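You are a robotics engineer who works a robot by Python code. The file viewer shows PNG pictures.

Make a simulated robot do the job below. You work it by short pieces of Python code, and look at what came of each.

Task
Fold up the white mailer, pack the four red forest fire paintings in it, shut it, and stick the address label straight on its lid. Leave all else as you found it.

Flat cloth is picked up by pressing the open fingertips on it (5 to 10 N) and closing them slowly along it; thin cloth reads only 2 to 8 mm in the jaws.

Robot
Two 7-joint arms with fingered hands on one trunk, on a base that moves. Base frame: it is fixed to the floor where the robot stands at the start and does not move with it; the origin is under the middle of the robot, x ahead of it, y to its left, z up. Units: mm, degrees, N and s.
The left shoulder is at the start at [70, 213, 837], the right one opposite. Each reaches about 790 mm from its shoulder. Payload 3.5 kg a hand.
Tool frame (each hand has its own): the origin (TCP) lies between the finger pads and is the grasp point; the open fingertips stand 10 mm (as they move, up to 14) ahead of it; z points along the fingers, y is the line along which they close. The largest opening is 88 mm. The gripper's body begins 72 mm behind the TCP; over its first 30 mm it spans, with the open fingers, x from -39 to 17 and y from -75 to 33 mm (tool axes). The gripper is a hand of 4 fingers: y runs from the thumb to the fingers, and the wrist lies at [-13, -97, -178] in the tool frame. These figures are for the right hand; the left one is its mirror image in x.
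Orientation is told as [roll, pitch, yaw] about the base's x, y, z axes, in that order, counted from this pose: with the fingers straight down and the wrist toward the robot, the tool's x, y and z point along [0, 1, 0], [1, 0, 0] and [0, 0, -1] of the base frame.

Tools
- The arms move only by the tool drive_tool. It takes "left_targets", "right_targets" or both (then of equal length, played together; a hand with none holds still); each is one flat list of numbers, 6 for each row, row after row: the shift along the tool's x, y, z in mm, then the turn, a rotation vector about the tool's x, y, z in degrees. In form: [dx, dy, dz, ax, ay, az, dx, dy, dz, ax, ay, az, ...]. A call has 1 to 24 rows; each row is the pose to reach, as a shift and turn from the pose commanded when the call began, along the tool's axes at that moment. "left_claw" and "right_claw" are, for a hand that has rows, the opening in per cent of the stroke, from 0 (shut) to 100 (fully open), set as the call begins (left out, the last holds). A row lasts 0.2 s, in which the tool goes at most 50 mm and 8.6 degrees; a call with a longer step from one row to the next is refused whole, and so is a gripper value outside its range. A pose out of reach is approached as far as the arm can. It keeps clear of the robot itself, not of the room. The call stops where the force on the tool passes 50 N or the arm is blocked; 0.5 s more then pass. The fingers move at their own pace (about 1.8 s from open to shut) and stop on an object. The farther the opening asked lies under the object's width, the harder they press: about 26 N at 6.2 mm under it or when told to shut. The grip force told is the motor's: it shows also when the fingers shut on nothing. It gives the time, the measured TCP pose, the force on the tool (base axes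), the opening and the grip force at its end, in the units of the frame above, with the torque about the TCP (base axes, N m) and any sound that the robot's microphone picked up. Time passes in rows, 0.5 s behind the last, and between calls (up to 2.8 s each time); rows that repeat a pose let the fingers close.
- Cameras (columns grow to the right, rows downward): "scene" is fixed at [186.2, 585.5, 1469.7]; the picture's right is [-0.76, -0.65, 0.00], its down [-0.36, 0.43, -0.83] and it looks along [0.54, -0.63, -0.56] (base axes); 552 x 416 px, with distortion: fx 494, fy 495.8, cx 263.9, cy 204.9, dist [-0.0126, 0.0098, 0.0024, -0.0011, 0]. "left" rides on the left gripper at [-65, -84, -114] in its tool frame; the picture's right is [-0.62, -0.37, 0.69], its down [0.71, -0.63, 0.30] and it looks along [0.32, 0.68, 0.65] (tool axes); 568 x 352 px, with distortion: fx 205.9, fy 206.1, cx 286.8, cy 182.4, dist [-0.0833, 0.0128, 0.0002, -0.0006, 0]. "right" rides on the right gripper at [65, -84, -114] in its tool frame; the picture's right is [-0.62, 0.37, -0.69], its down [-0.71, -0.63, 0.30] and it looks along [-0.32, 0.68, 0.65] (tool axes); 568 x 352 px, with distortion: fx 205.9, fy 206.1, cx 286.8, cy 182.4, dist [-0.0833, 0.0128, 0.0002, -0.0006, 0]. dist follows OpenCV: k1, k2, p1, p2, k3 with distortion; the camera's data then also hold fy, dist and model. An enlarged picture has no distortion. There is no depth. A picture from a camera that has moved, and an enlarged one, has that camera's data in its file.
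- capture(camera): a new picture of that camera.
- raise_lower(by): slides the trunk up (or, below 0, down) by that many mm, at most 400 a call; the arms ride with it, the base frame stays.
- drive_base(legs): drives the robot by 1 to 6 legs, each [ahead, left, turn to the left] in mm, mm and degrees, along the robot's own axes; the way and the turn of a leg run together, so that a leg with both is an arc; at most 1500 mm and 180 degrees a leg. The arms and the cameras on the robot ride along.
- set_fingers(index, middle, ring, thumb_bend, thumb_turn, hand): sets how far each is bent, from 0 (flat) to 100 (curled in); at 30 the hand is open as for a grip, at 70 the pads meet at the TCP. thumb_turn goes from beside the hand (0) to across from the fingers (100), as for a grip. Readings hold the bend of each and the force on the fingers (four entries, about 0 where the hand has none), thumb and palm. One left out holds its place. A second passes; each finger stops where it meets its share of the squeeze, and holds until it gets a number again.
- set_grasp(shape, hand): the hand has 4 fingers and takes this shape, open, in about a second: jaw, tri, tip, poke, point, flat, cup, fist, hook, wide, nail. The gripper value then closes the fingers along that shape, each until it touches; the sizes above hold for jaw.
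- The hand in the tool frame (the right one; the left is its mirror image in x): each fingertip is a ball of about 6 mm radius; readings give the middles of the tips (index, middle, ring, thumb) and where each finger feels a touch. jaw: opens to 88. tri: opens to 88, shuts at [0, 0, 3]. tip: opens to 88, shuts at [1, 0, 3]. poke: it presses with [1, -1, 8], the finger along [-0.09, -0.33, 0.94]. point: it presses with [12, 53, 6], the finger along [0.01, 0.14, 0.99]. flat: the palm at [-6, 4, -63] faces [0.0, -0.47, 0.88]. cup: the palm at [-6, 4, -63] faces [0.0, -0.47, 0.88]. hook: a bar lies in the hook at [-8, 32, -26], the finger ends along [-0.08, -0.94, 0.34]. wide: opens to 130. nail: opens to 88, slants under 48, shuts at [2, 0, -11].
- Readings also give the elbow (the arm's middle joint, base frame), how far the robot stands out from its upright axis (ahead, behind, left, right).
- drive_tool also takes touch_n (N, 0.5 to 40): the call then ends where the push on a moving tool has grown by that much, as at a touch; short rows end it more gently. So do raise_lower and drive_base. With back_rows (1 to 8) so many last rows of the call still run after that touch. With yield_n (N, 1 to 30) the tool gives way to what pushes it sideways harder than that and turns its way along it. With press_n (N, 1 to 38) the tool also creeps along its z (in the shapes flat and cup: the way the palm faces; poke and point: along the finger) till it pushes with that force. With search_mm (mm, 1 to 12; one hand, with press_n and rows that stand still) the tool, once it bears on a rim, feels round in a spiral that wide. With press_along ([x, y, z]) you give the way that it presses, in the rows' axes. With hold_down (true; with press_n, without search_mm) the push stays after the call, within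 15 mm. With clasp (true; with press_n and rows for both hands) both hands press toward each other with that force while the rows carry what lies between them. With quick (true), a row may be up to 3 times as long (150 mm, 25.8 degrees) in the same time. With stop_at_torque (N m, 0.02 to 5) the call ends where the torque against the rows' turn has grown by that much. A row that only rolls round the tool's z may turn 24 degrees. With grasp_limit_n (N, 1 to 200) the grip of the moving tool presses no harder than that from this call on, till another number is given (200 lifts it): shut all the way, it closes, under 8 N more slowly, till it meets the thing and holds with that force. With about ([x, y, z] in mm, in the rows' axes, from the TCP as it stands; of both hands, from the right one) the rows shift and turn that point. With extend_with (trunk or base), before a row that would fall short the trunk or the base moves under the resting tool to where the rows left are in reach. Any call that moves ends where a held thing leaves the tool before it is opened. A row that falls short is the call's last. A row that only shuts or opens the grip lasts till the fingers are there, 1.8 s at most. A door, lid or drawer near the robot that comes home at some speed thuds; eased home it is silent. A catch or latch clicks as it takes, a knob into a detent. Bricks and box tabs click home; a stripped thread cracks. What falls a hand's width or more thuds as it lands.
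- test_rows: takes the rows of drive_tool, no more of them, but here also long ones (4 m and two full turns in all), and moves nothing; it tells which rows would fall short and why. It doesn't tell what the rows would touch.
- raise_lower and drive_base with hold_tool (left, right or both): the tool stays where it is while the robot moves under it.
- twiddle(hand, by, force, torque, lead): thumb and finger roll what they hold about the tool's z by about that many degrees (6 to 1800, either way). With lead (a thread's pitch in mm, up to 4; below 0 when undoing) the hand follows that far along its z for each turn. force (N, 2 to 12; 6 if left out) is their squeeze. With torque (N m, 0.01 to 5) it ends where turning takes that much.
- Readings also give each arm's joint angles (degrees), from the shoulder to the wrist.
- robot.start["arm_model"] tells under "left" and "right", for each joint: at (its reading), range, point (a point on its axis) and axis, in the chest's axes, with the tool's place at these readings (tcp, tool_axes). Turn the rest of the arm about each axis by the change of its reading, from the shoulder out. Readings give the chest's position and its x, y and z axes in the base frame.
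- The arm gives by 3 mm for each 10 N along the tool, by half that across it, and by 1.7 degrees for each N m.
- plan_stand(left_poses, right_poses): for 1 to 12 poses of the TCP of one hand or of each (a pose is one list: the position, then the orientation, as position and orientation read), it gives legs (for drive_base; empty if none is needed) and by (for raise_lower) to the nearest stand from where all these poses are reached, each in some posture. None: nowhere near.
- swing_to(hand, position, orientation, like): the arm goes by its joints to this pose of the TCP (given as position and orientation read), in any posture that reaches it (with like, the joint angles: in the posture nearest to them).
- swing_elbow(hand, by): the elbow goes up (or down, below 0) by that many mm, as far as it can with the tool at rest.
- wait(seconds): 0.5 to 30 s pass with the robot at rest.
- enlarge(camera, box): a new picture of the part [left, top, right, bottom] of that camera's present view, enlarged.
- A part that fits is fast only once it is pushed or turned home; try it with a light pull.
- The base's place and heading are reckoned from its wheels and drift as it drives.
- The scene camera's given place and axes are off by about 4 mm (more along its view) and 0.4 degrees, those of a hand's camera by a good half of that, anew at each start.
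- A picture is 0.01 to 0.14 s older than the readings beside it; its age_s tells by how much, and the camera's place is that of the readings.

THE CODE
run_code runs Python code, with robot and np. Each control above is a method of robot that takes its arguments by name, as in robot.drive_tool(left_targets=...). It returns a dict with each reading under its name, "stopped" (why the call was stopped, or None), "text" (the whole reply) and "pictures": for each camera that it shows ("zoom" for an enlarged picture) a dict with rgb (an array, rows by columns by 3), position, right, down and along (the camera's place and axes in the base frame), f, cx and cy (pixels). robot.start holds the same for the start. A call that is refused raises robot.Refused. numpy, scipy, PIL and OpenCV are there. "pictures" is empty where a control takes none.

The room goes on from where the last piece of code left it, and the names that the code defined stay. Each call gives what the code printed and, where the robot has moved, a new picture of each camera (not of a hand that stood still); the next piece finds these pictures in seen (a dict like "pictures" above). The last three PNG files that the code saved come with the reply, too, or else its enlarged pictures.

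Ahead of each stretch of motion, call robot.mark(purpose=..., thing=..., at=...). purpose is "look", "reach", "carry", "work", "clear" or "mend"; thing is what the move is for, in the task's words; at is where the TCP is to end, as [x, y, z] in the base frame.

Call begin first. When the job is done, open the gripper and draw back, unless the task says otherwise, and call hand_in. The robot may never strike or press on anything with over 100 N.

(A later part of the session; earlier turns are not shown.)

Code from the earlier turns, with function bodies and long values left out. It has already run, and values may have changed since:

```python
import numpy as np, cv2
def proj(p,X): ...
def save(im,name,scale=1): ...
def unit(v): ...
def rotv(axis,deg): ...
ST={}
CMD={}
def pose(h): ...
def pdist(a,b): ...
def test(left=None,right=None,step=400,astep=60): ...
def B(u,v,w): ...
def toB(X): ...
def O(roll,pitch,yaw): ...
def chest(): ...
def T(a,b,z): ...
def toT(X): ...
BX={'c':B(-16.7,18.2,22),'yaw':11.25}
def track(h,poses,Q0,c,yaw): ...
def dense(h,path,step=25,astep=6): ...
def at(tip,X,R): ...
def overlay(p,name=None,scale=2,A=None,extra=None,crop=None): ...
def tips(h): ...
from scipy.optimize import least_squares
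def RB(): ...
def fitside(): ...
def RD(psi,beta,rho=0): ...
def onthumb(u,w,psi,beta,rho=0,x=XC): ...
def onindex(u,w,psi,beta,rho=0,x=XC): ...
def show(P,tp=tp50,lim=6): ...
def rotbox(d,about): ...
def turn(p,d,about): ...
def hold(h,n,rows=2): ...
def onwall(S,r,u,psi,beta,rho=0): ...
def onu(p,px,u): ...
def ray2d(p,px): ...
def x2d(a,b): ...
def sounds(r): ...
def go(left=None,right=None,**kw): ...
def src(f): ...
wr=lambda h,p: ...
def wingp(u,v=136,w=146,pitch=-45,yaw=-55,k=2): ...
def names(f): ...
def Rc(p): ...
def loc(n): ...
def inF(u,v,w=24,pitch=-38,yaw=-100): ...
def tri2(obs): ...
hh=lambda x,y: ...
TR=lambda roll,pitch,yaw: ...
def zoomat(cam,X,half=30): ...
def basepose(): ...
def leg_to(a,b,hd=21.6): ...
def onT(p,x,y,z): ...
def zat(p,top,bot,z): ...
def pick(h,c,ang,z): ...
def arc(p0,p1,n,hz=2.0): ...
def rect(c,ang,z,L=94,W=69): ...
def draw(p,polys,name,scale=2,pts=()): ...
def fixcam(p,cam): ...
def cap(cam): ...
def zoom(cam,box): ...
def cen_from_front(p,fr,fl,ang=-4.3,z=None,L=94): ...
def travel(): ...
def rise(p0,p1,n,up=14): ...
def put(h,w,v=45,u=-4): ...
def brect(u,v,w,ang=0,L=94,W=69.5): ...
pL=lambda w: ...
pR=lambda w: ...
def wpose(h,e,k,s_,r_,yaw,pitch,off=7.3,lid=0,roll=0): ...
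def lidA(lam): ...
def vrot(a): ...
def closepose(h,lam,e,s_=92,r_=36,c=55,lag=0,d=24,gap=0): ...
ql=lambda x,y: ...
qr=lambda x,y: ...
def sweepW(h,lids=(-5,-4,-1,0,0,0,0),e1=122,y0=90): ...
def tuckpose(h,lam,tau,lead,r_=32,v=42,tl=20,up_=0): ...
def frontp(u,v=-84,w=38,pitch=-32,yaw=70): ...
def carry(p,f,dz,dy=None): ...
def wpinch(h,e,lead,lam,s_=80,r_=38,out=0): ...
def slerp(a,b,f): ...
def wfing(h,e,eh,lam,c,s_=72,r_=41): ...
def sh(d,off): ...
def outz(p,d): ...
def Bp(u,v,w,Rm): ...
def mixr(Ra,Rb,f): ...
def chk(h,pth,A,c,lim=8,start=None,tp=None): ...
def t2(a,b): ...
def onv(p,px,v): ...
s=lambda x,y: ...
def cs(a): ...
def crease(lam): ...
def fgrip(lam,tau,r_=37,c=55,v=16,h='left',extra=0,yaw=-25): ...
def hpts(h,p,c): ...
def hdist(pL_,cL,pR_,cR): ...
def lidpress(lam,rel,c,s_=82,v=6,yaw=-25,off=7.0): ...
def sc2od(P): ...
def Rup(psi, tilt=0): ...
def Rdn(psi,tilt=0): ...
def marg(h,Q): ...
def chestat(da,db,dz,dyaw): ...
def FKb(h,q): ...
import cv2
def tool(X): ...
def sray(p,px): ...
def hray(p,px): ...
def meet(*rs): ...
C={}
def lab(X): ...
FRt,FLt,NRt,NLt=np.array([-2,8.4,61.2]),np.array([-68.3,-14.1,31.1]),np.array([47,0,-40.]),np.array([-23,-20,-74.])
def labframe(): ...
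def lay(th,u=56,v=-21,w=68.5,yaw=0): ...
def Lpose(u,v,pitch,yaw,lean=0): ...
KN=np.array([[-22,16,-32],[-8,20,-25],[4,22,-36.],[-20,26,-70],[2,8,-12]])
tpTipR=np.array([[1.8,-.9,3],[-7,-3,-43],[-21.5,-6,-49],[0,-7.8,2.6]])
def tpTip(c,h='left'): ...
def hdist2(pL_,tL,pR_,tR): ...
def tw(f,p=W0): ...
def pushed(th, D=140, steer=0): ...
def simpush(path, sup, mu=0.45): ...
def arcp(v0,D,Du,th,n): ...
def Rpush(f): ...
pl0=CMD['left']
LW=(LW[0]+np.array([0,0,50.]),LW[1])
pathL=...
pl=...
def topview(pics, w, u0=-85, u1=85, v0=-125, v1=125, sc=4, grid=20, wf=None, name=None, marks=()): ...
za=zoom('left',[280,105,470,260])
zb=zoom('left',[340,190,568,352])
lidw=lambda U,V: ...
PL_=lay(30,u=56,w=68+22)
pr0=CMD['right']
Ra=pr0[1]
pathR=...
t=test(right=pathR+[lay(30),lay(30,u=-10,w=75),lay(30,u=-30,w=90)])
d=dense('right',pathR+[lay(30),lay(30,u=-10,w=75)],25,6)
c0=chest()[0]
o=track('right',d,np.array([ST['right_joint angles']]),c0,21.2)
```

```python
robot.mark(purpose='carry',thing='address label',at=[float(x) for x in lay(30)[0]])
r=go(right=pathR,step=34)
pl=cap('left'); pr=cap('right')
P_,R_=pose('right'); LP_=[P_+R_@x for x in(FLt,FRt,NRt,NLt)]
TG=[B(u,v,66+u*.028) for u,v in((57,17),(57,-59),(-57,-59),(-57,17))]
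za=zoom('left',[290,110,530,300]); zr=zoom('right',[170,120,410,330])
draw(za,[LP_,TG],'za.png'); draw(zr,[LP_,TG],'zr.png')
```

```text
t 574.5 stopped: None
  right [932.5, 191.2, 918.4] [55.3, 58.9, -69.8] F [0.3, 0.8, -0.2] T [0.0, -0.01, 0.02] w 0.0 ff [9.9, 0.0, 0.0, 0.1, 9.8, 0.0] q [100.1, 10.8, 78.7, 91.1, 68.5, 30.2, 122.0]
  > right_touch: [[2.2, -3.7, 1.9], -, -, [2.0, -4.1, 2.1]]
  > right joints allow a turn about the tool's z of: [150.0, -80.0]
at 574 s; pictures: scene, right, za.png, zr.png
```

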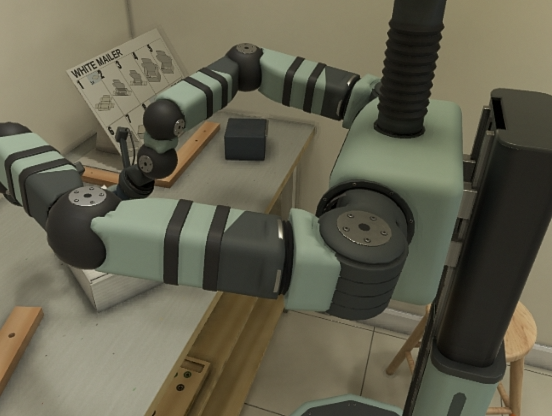

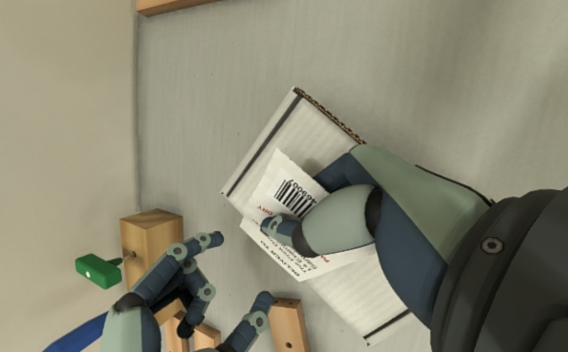

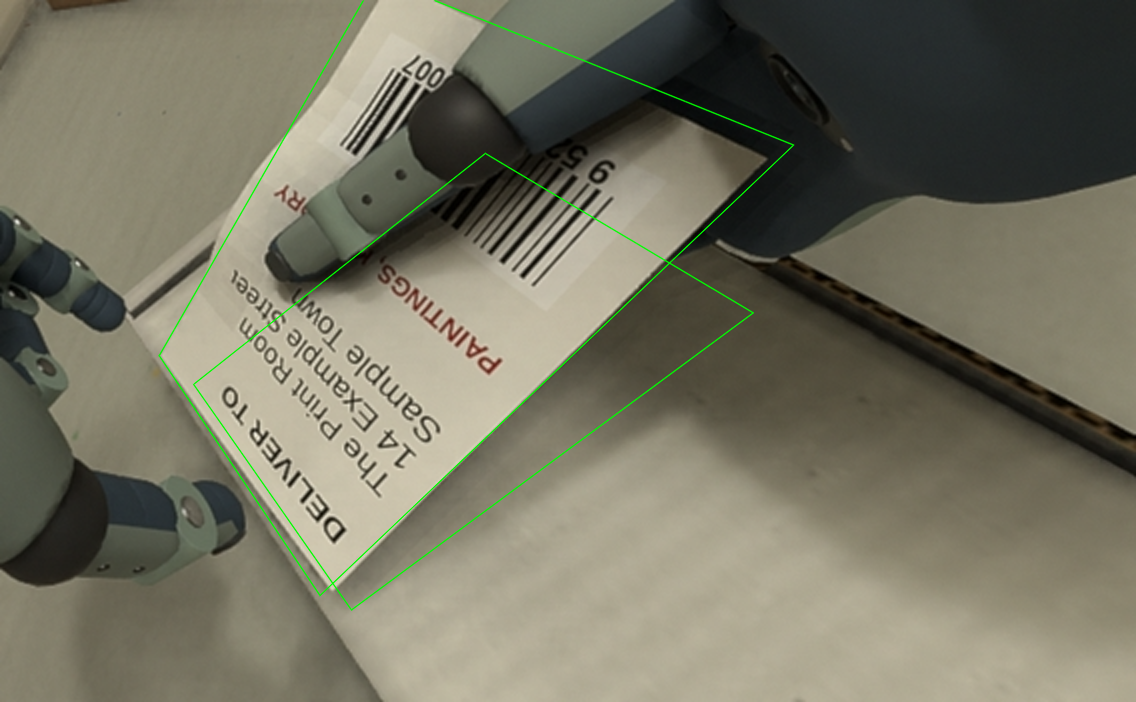

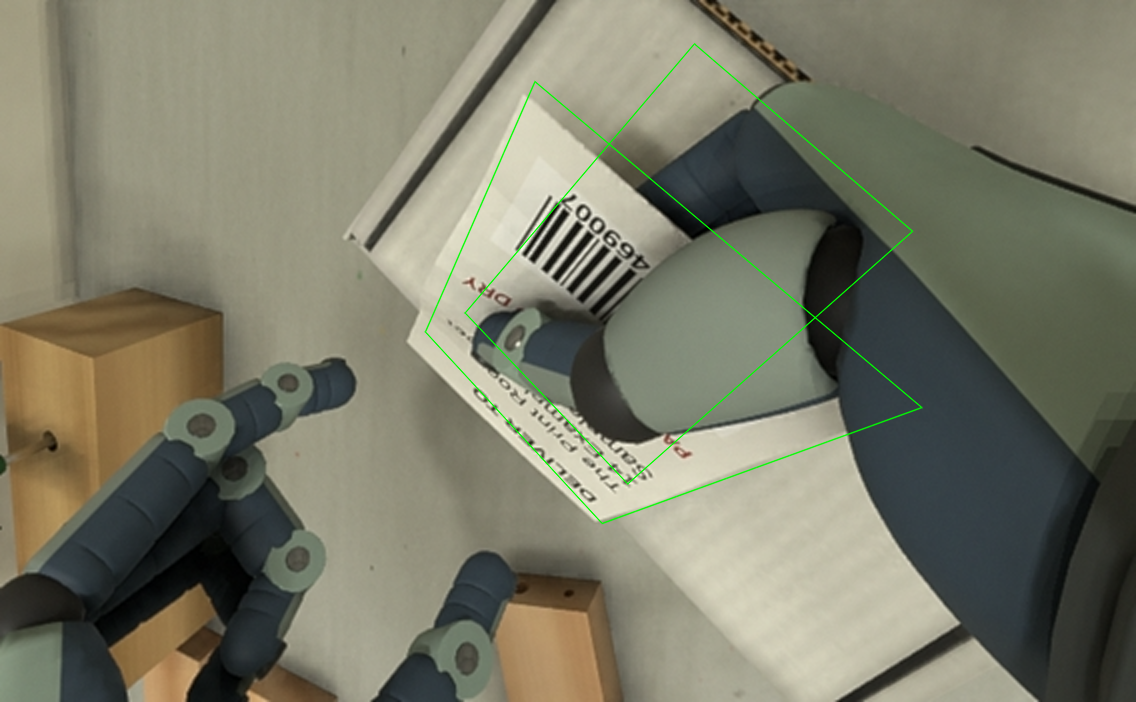

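```python
zc=zoom('left',[330,75,430,140]); save(zc['rgb'],'zc.png',2)
for n,a,b in(('FL',(332,589),(597,520)),('FR',(161,357),(408,341)),('lid BR',(133,316),(369,250))):
    X,e=meet(hray(za,s(*a)),hray(zr,s(*b))); C[n]=X; print(n,toB(X).round(1),'tool',tool(X).round(1),e)
print(np.linalg.norm(C['FL']-C['FR']))
topview([pr,zr],66,wf=lidw,name='top.png');
print(np.round([toB(x) for x in LP_],1))
```

```text
FL [55.6 15.3 91.2] tool [-66.6 -14.4  29. ] [1.8, 1.8]
FR [ 58.1 -59.1  94.3] tool [-1.3  3.7 59.9] [2.9, 2.9]
lid BR [ 61.6 -95.4  72.8] tool [20.3 31.3 83.7] [2.9, 2.9]
74.48470325241952
[[ 57.8  15.8  89.5]
 [ 57.5 -60.4  89.6]
 [-39.4 -60.1 147.3]
 [-42.5  20.1 144.7]]
at 574 s; pictures: zc.png, top.png
```

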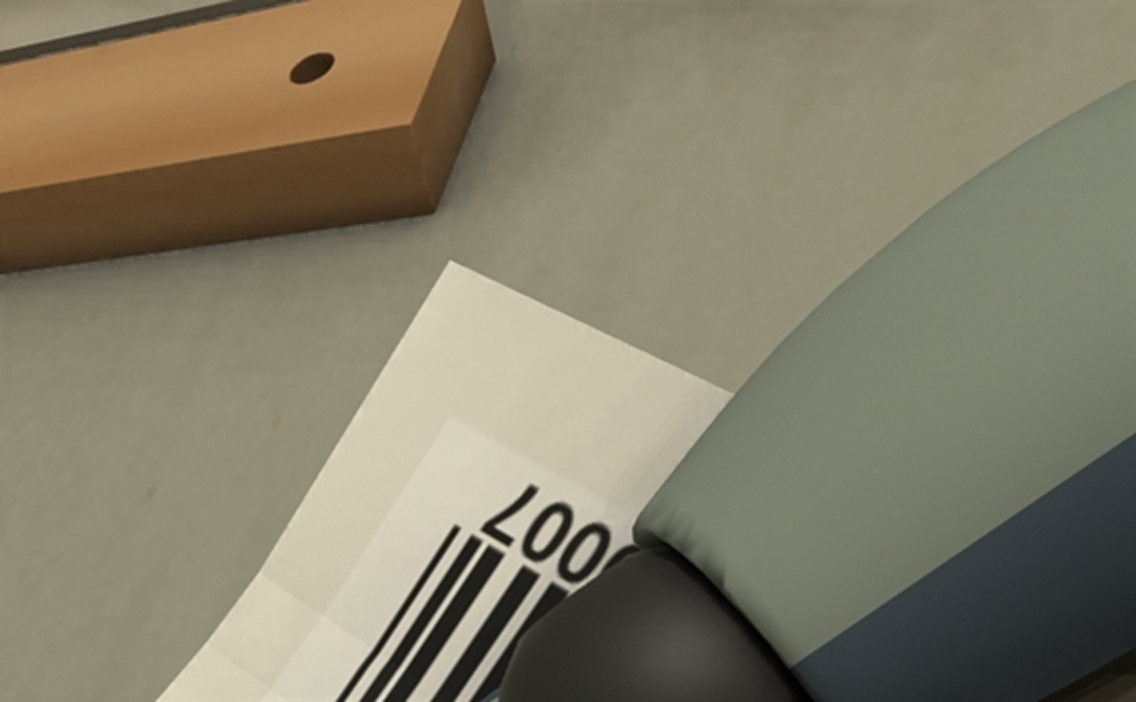

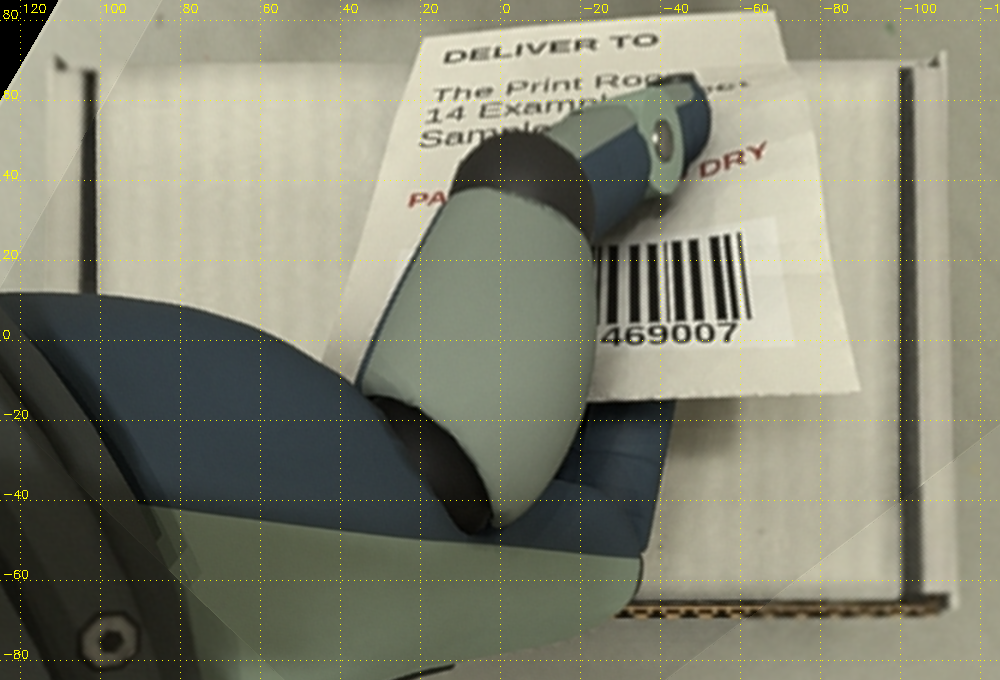

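```python
print(toB(pr['position']),toB(pl['position']))
topview([pl,za],66,wf=lidw,name='top.png')
cpos=np.array(pr['position'])
obsR=[((67.5,101),(63.3,97.4)),((68,-99.5),(63.3,-97.4)),((-64.7,-100),(-65.3,-97.4))]
def resid(d):
    out=[]
    for (u,v),(ut,vt) in obsR:
        X=B(u,v,lidw(u,v)); dr=X-cpos; o=cpos+d; t_=(802.8+lidw(ut,vt)-o[2])/dr[2]; Y=toB(o+dr*t_); out+=[Y[0]-ut,Y[1]-vt]
    return out
sol=least_squares(resid,np.zeros(3)); dR=sol.x; print(dR@RB(),np.round(sol.fun,1))
def hr(p,px): o,d=hray(p,px); return o+dR,d
for n,pa,a,b in(('FL',za,(332,589),(597,520)),('FR',za,(161,357),(408,341)),('NR',zc,(450,261),(523,93)),('lid BR',za,(133,316),(369,250))):
    X,e=meet(hray(pa,s(*a)),hr(zr,s(*b))); C[n]=X; print(n,toB(X).round(1),e)
print(np.linalg.norm(C['FL']-C['FR']),np.linalg.norm(C['NR']-C['FR']))
o,d=hray(za,s(768,158))
for v in(14,17,20): X=o+d*((v-toB(o)[1])/(d@RB()[:,1])); print('NL',toB(X).round(1),np.linalg.norm(X-C['FL']).round(1),np.linalg.norm(X-C['NR']).round(1))
```

```text
[-66.53722902 -22.61027892 251.57001445] [ 31.31265454  55.3561616  251.77546412]
[-0.51195804  0.0682459  -5.53413342] [-0.3  0.   0.2  0.2  0.  -0.3]
FL [55.9 14.7 85.6] [0.9, 0.9]
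FR [ 57.8 -60.   90.5] [1.2, 1.2]
NR [-39.4 -57.2 147.6] [1.3, 1.3]
lid BR [ 61.1 -96.1  69.5] [1.1, 1.1]
74.86567424856347 112.6945184126541
NL [-50.1  14.  128.3] 114.2 74.5
NL [-44.2  17.  137.3] 112.6 75.1
NL [-38.3  20.  146.2] 112.1 77.2
at 574 s; pictures: top.png
```

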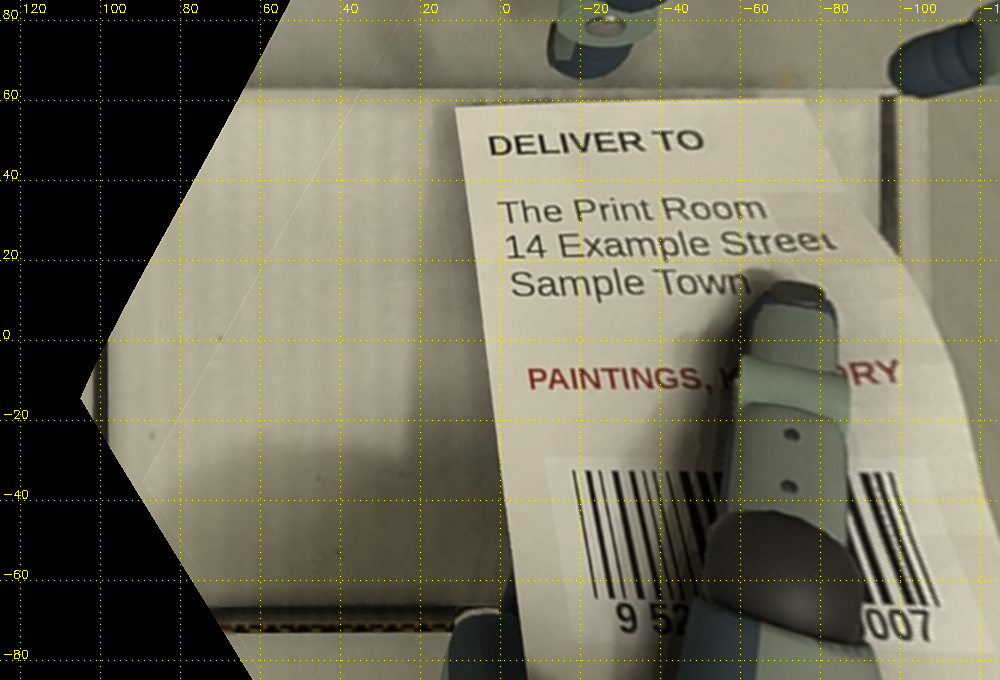

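```python
C['NL']=B(-44,17,137.5)
FLt,FRt,NRt,NLt=[tool(C[k]) for k in('FL','FR','NR','NL')]
def labframe():
    ex=unit(FRt+FLt-NRt-NLt); ey=FLt-FRt; ey=unit(ey-ex*(ex@ey)); return np.stack([ex,ey,np.cross(ex,ey)],1),(FRt+FLt)/2
lag_=P_-CMD['right'][0]; print('cmd err',lag_@RB(),pdist((P_,R_),CMD['right']))
LY=lay(32,u=55,v=-21,w=67.0)
print([toB(LY[0]+LY[1]@k).round(1).tolist() for k in(FLt,FRt,NRt,NLt)])
print('knuckles',[toB(LY[0]+LY[1]@k+dR).round(0).tolist() for k in KN])
# command relative to where the arm really stands
def cmdR(p): return (p[0]-lag_,p[1]@R_.T@Rcmd0)
Rcmd0=CMD['right'][1].copy()
pth=[cmdR(lay(31,u=55,w=80)),cmdR(lay(32,u=55,w=73)),cmdR(lay(32,u=55,w=69.5)),cmdR(LY)]
r=go(right=pth,touch_n=3)
pl=cap('left'); pr=cap('right')
za=zoom('left',[290,110,530,300]); zr=zoom('right',[170,120,410,330])
topview([pl,za],66,wf=lidw,name='top.png',marks=[[(55,17),(55,-59),(-59,-59),(-59,17)]]); save(za['rgb'],'za.png',2); save(zr['rgb'],'zr.png',2)
```

```text
cmd err [ 1.48068244 -1.04546631 -0.62120015] (np.float64(1.9160662637461408), np.float64(0.32118272894442823))
[[54.6, 16.4, 67.3], [55.4, -58.4, 66.7], [-38.6, -58.4, 128.9], [-42.4, 16.4, 124.4]]
knuckles [[-23.0, -6.0, 81.0], [-22.0, -22.0, 80.0], [-36.0, -29.0, 87.0], [-60.0, 4.0, 87.0], [-8.0, -34.0, 89.0]]
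t 575.9 stopped: None
  right [930.4, 190.6, 899.4] [45.5, 58.4, -78.8] F [0.4, 0.0, -0.4] T [0.0, -0.01, 0.02] w 0.0 ff [9.7, 0.0, 0.0, 0.0, 9.9, 0.0] q [98.8, 9.8, 78.8, 87.3, 68.7, 25.5, 120.5]
  > right_touch: [[1.7, -3.6, 1.7], -, -, [1.2, -3.4, 2.2]]
  > right joints allow a turn about the tool's z of: [150.0, -90.0]
at 576 s; pictures: scene, right, top.png, za.png, zr.png
```

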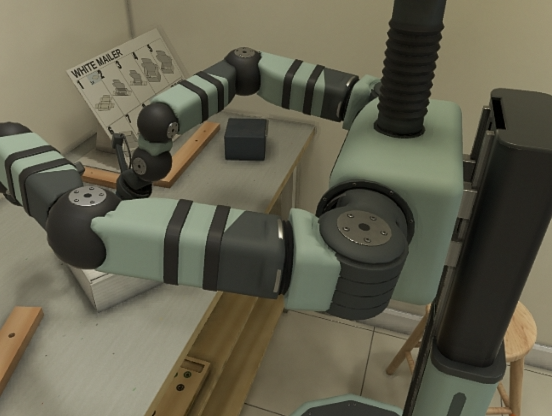

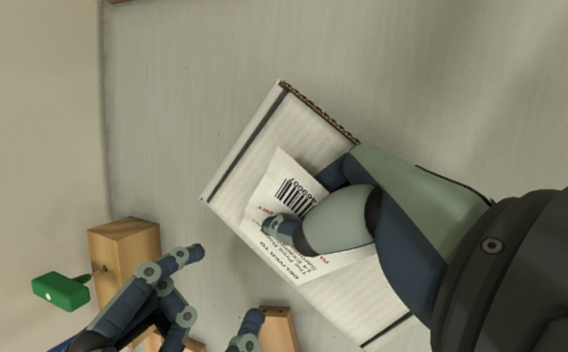

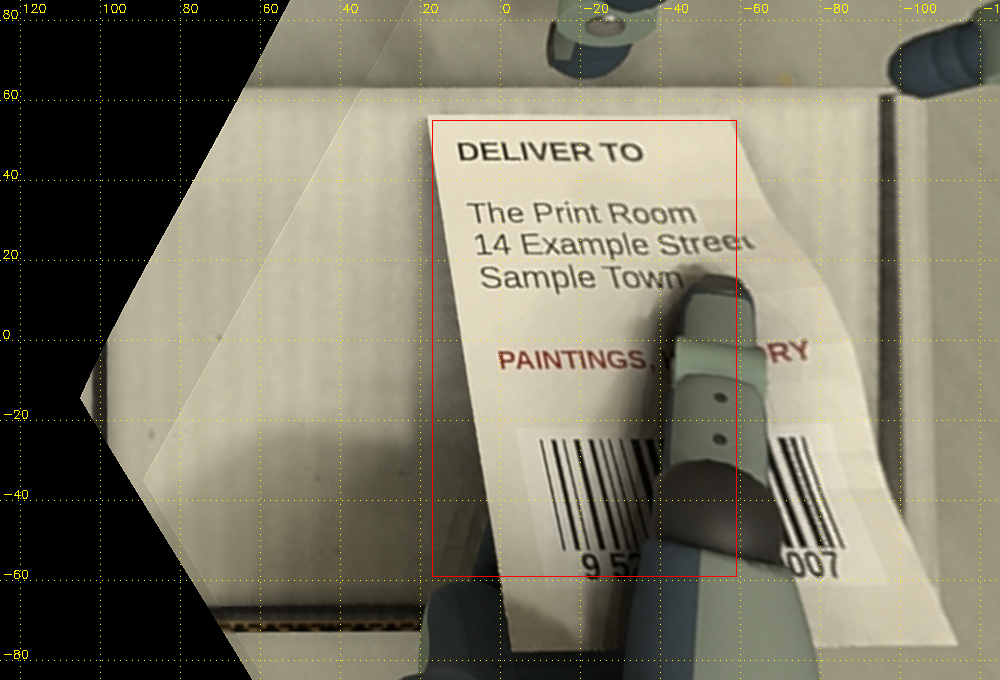

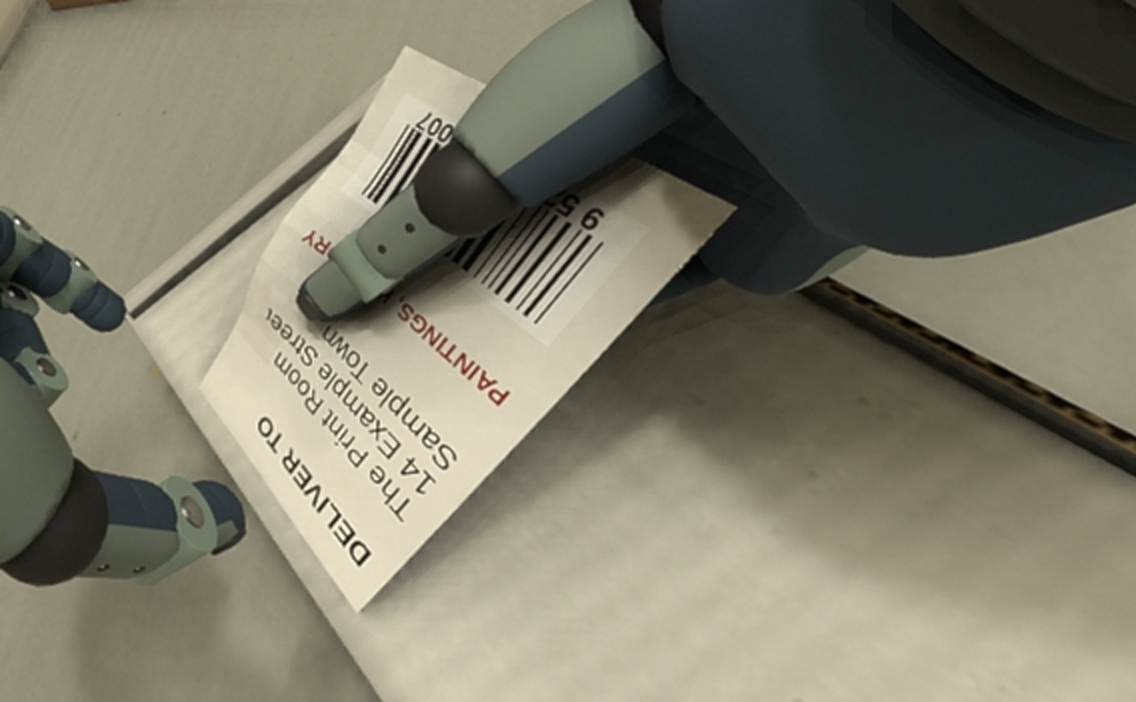

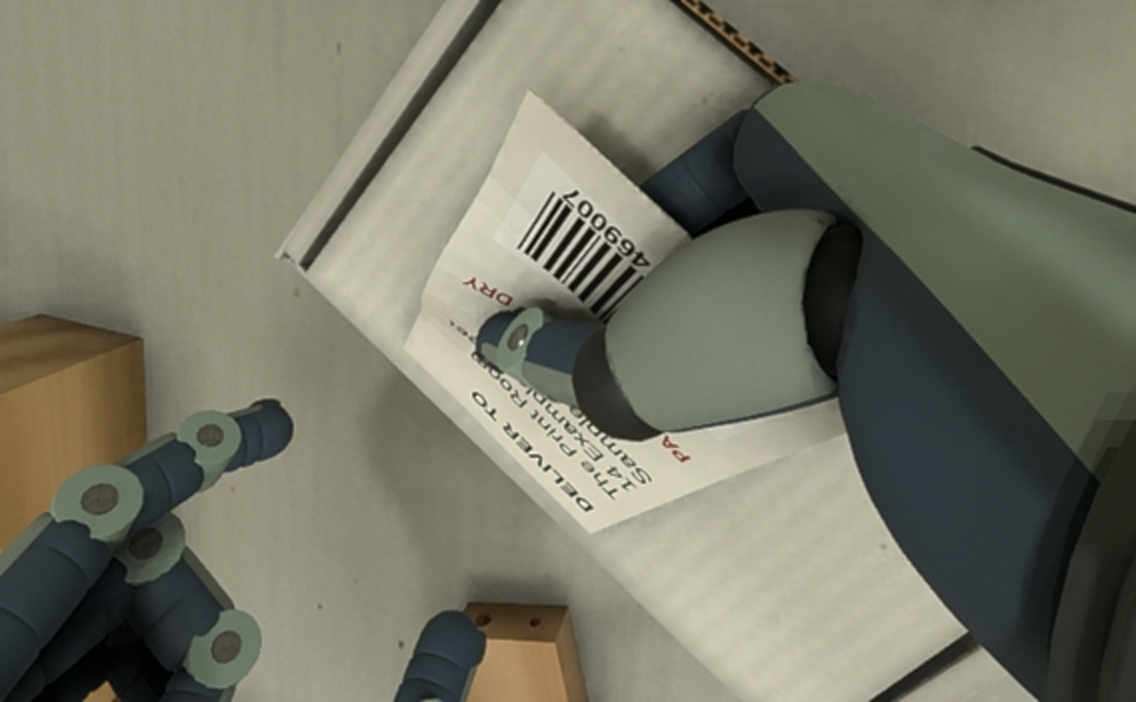

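```python
P_l,R_l=pose('left'); tl=np.array([(t-P_l)@R_l for t in tips('left')]); print(tl.round(1))
midL=(tl[0]+tl[3])/2; d_=tl[0]-tl[3]
def Lpin(u,v,w,lean=15,yaw=-90):
    Rm=vrot(lean)@O(0,0,yaw); dd=Rm@d_
    Rm=rotv(np.cross(dd,[0,0,1.]),-np.degrees(np.arcsin(dd[2]/np.linalg.norm(dd))))@Rm
    return at(midL,B(u,v,w),Rm)
p=Lpin(49,-20.5,74); print([toB(p[0]+p[1]@t).round(1).tolist() for t in tl])
lagL=P_l-CMD['left'][0]; print(lagL@RB())
def cmdL(p): return (p[0]-lagL,p[1])
robot.mark(purpose='work',thing='far end of the address label, pressed on the lid',at=[float(x) for x in p[0]])
r=go(left=[cmdL(Lpin(54,-20.5,105)),cmdL(Lpin(50.5,-20.5,87)),cmdL(Lpin(49.5,-20.5,80))],quiet=True)
print(np.round([toB(t) for t in tips('left')],1))
q=(CMD['left'][0]-np.array([0,0,5.]),CMD['left'][1]); dn=[float(x) for x in q[1].T@np.array([0,0,-1.])]
r=go(left=[q]*6,press_n=8,press_along=dn,hold_down=True)
print(np.round([toB(t) for t in tips('left')],1))
pl=cap('left'); za=zoom('left',[250,120,530,340]); zr=zoom('right',[170,120,410,330])
topview([pl,za],66,wf=lidw,name='top.png',marks=[[(55,17),(55,-59),(-59,-59),(-59,17)]]); save(za['rgb'],'za.png',2); save(zr['rgb'],'zr.png',2)
```

```text
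[[ -0.1  29.7   3.7]
 [  7.7  -3.1 -40.3]
 [ 20.8  -6.2 -46.2]
 [  0.9 -31.2   3. ]]
[[48.4, -51.0, 74.0], [67.4, -17.9, 114.3], [81.5, -14.8, 116.5], [49.6, 10.0, 74.0]]
[ 0.87969409  3.15469052 -0.99777748]
  off left 3.4 0.2
  resync left
[[ 48.9 -51.1  79.5]
 [ 67.8 -18.  119.8]
 [ 81.9 -14.9 122.1]
 [ 49.1   9.6  80.8]]
t 579.1 stopped: None
  left [930.3, 235.4, 884.3] [-15.2, -0.5, -14.4] F [0.5, -0.6, 9.6] T [0.05, 0.22, 0.04] w 49.9 ff [1.7, 0.0, 0.0, 0.0, 6.6, 0.0] q [91.6, 24.1, 87.6, 65.6, 49.5, -9.8, -74.8]
  > left_mean force: [0.52, -0.2, 9.06]
  > left_touch: [[-1.6, 31.9, 9.3], -, -, [2.3, -34.1, 10.5]]
  > right_mean force: [-1.56, 1.18, -1.99]
  > right_touch: [[0.5, -2.5, 3.4], [-7.8, -8.4, -33.9], -, [1.4, -4.4, 1.0]]
  > left joints allow a turn about the tool's z of: [50.0, -80.0]
[[ 47.8 -53.5  79.2]
 [ 67.6 -18.6 118.3]
 [ 81.8 -15.5 120.6]
 [ 48.3   9.3  78.7]]
at 579 s; pictures: scene, left, top.png, za.png, zr.png
```

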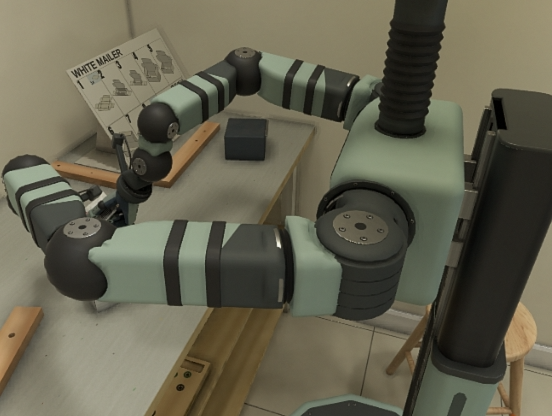

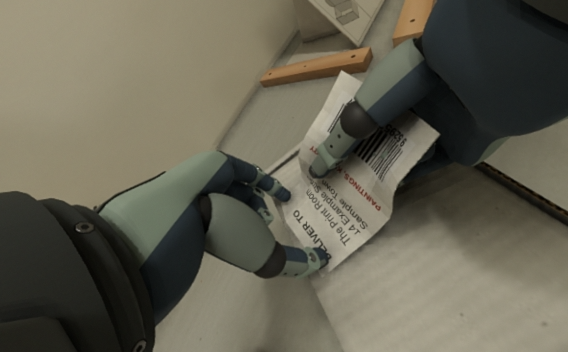

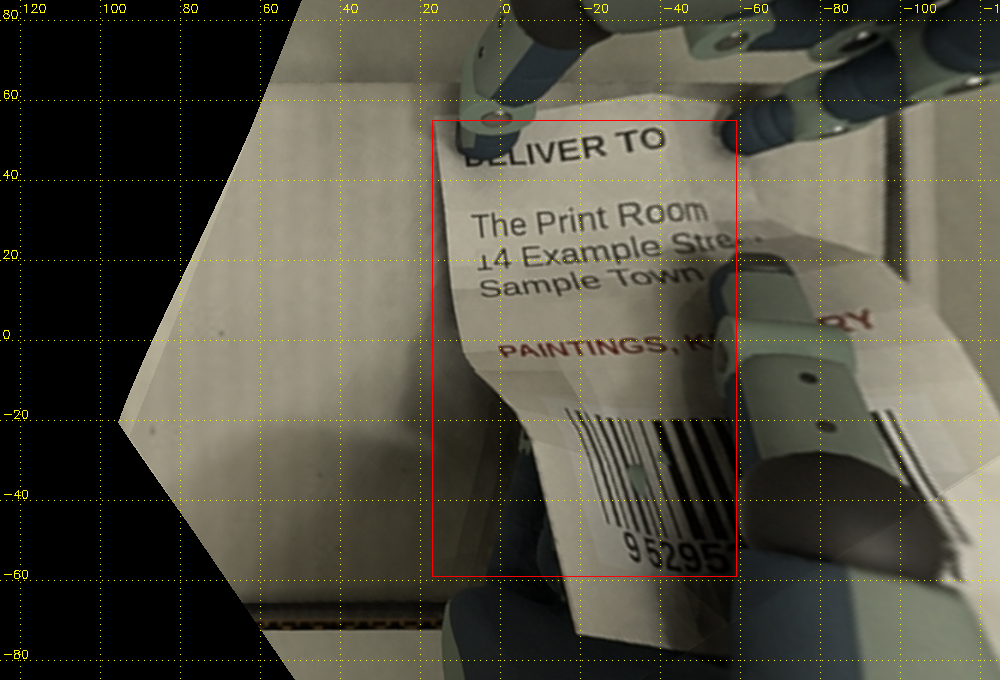

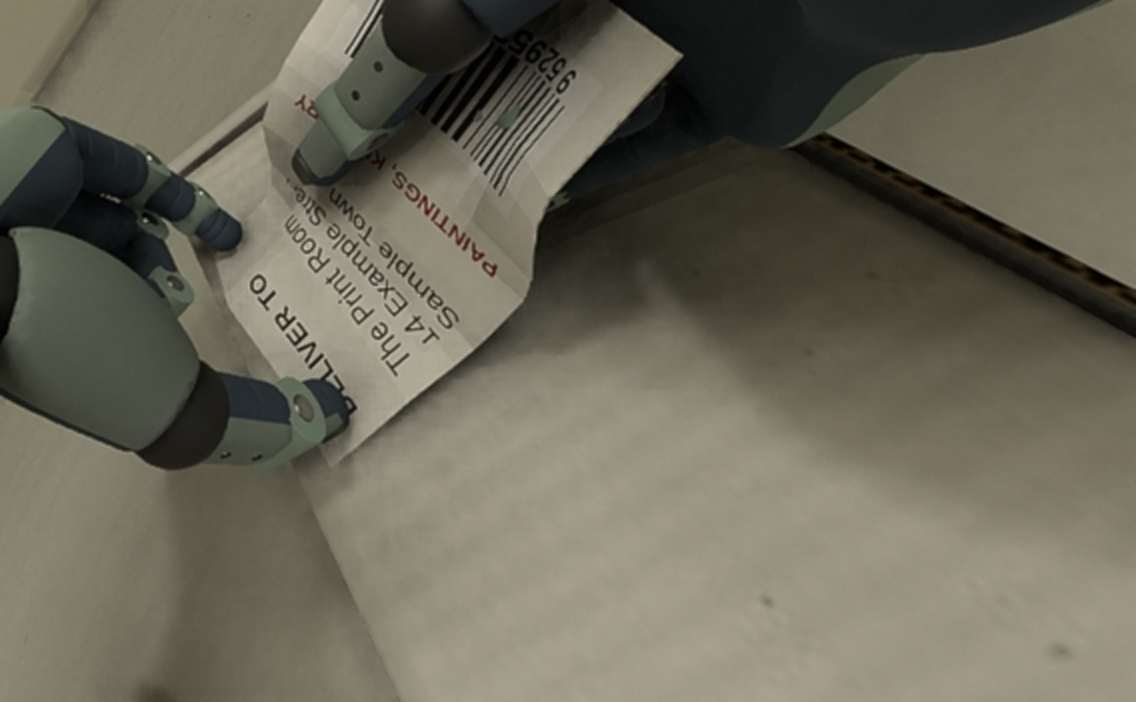

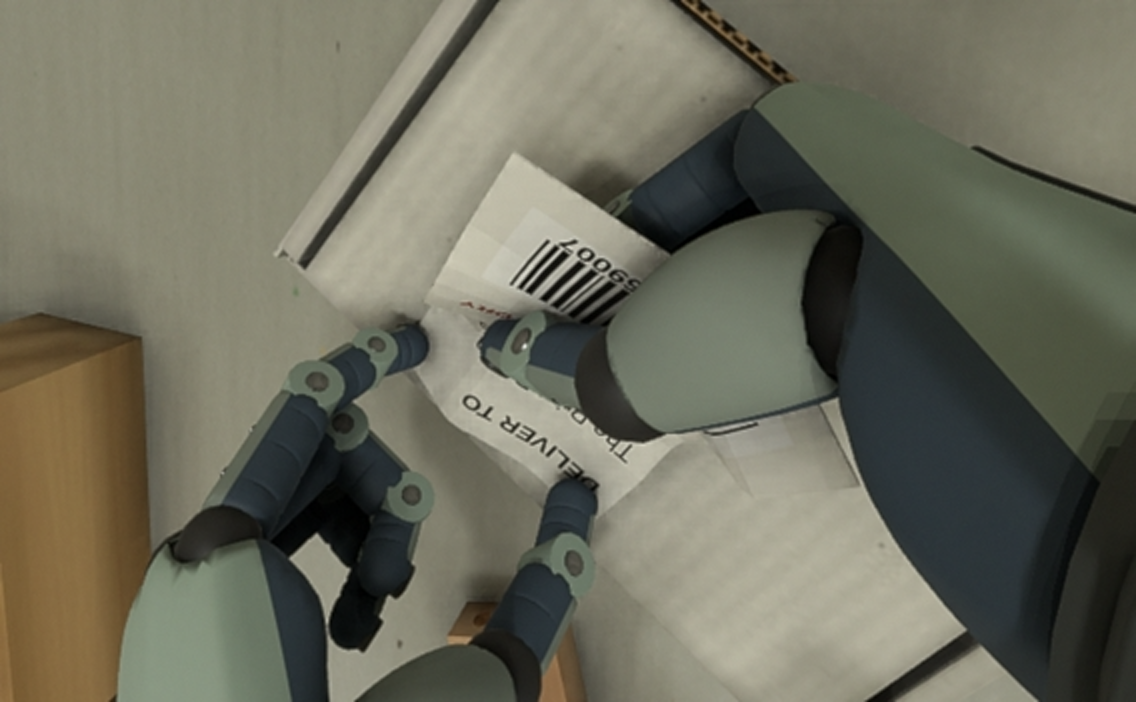

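```python
robot.mark(purpose='clear',thing='address label',at=[float(x) for x in CMD['right'][0]+RB()@np.array([-90,0,10])])
r=go(right=[CMD['right']]*3,right_claw=22,grasp_limit_n=200)
print(np.round([toB(t) for t in tips('left')],1),ST['left_finger forces'],ST['left_contact_force'])
print(np.round([toB(t+dR) for t in tips('right')],1))
pl=cap('left'); za=zoom('left',[250,90,530,320]); zr=zoom('right',[170,120,410,330])
topview([pl,za],66,wf=lidw,name='top.png',marks=[[(55,17),(55,-59),(-59,-59),(-59,17)]]); save(za['rgb'],'za.png',2); save(zr['rgb'],'zr.png',2)
```

```text
t 581.8 stopped: None
  right [930.8, 189.6, 900.8] [45.5, 58.3, -78.8] F [0.7, -2.4, 2.9] T [-0.05, -0.02, 0.0] w 15.6 ff [1.3, 0.1, 0.1, 0.0, 0.1, 0.0] q [98.9, 9.6, 78.8, 86.8, 68.8, 25.3, 120.3]
  > left_mean force: [0.79, 0.25, 7.66]
  > left_touch: [-, -, -, [5.0, -32.4, 9.2]]
  > right_mean force: [-0.63, -0.28, -0.1]
  > right_touch: [[-1.3, 6.9, 2.1], -, -, -]
  > right joints allow a turn about the tool's z of: [150.0, -90.0]
[[ 49.1 -52.7  75.6]
 [ 69.2 -19.2 115.7]
 [ 83.4 -16.1 118. ]
 [ 52.1   8.3  77.2]] [0.0, 0.0, 0.1, 0.0, 6.9, 0.1] [1.6, 1.7, 7.6]
[[  1.9 -37.7  83.9]
 [-31.9  -8.3 110. ]
 [-33.    6.3 107.8]
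 [ 11.1 -33.8 100.7]]
at 582 s; pictures: scene, right, top.png, za.png, zr.png
```

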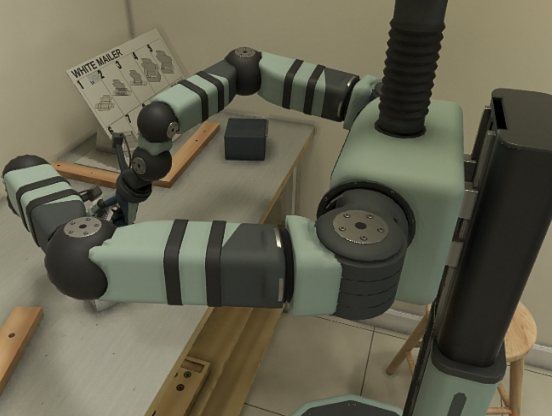

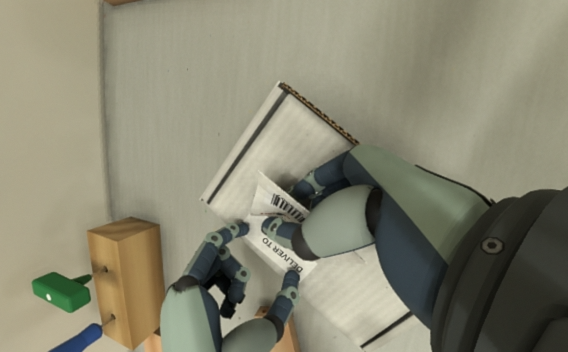

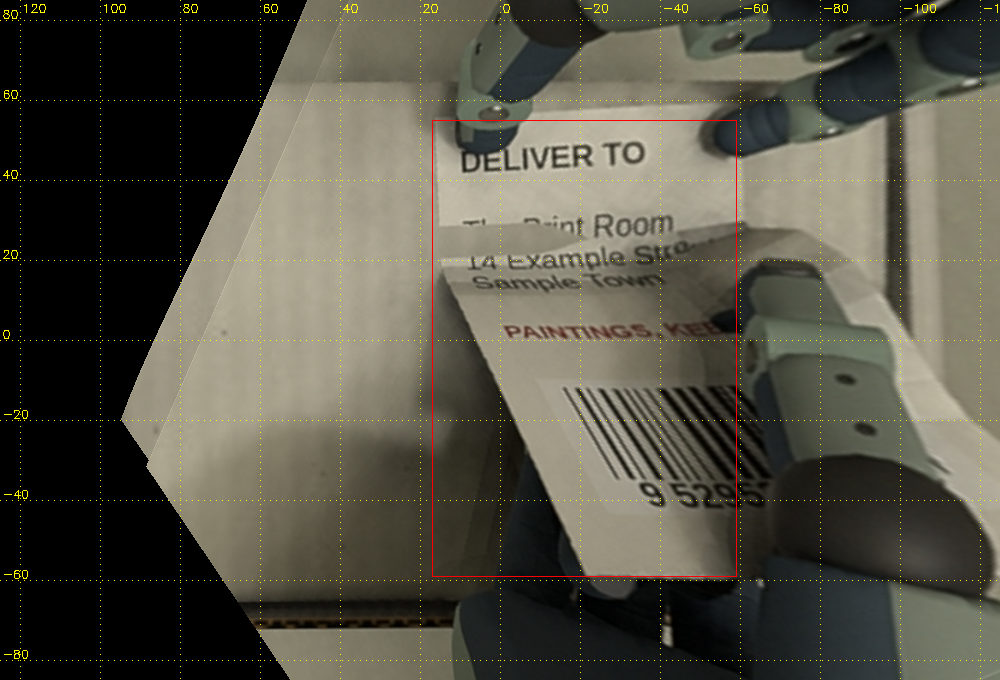

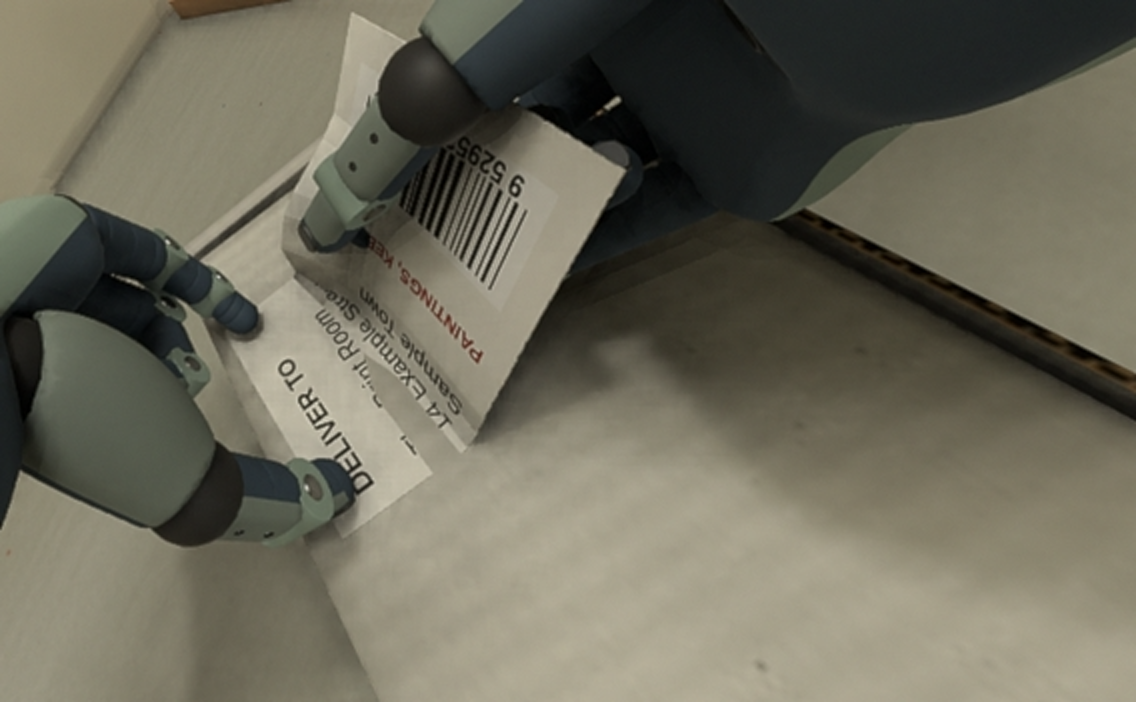

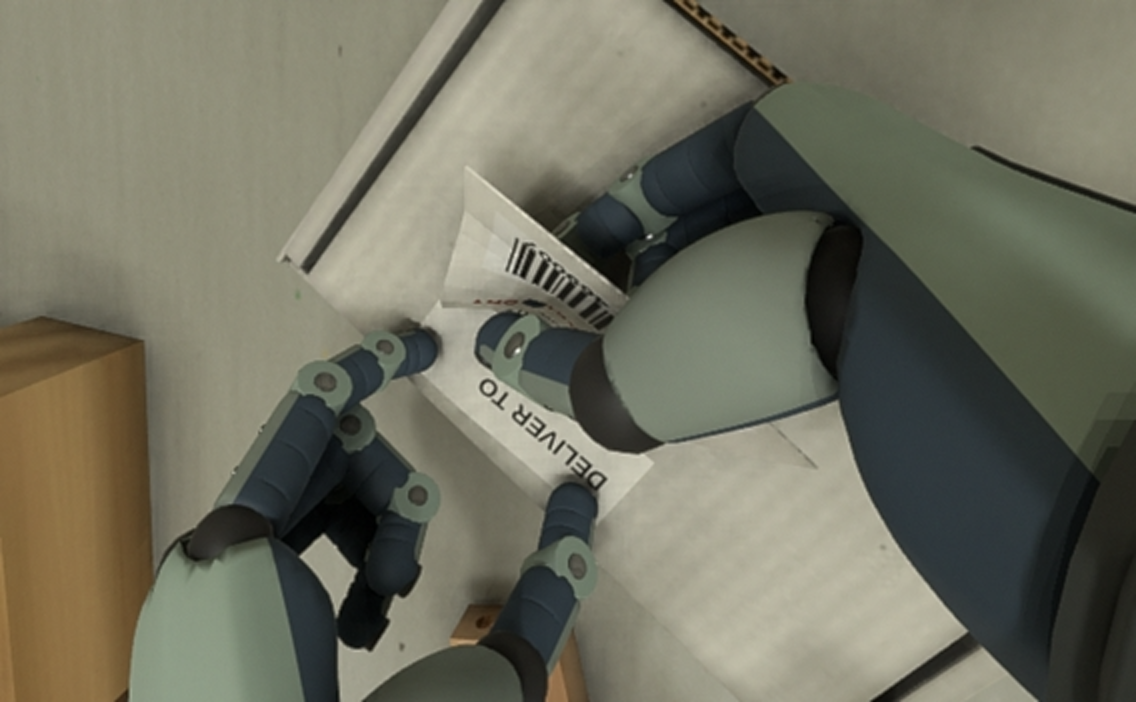

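```python
p0=CMD['right']
def wd(du,dw,dv=0): return (p0[0]+RB()@np.array([du,dv,dw],float),p0[1])
r=go(right=[wd(-4,0),wd(-9,0),wd(-14,0),wd(-19,0),wd(-24,0)],touch_n=3)
print(np.round([toB(t) for t in tips('left')],1),ST['left_finger forces'],ST['left_contact_force'])
print(np.round([toB(t+dR) for t in tips('right')],1))
pl=cap('left'); za=zoom('left',[250,90,530,320]); zr=zoom('right',[170,120,410,330])
topview([pl,za],66,wf=lidw,name='top.png',marks=[[(55,17),(55,-59),(-59,-59),(-59,17)]]); save(za['rgb'],'za.png',2); save(zr['rgb'],'zr.png',2)
```

```text
t 583.3 stopped: None
  right [926.0, 167.5, 899.9] [45.3, 58.0, -79.0] F [0.2, -0.4, -0.7] T [0.01, -0.01, 0.02] w 17.0 ff [0.1, 0.0, 0.0, 0.0, 0.1, 0.0] q [99.3, 13.9, 78.7, 93.5, 69.8, 26.4, 122.7]
  > left_touch: [-, -, -, [4.4, -34.1, 8.9]]
  > right joints allow a turn about the tool's z of: [140.0, -80.0]
[[ 49.4 -52.6  75.6]
 [ 69.6 -19.1 115.7]
 [ 83.8 -16.  118. ]
 [ 50.5   8.5  75.9]] [0.0, 0.0, 0.1, 0.1, 7.8, 0.0] [1.2, 1.5, 7.4]
[[-21.8 -39.9  77.7]
 [-48.2 -13.  106. ]
 [-49.3   4.1 106.6]
 [ -7.4 -32.3 103.7]]
at 583 s; pictures: scene, right, top.png, za.png, zr.png
```

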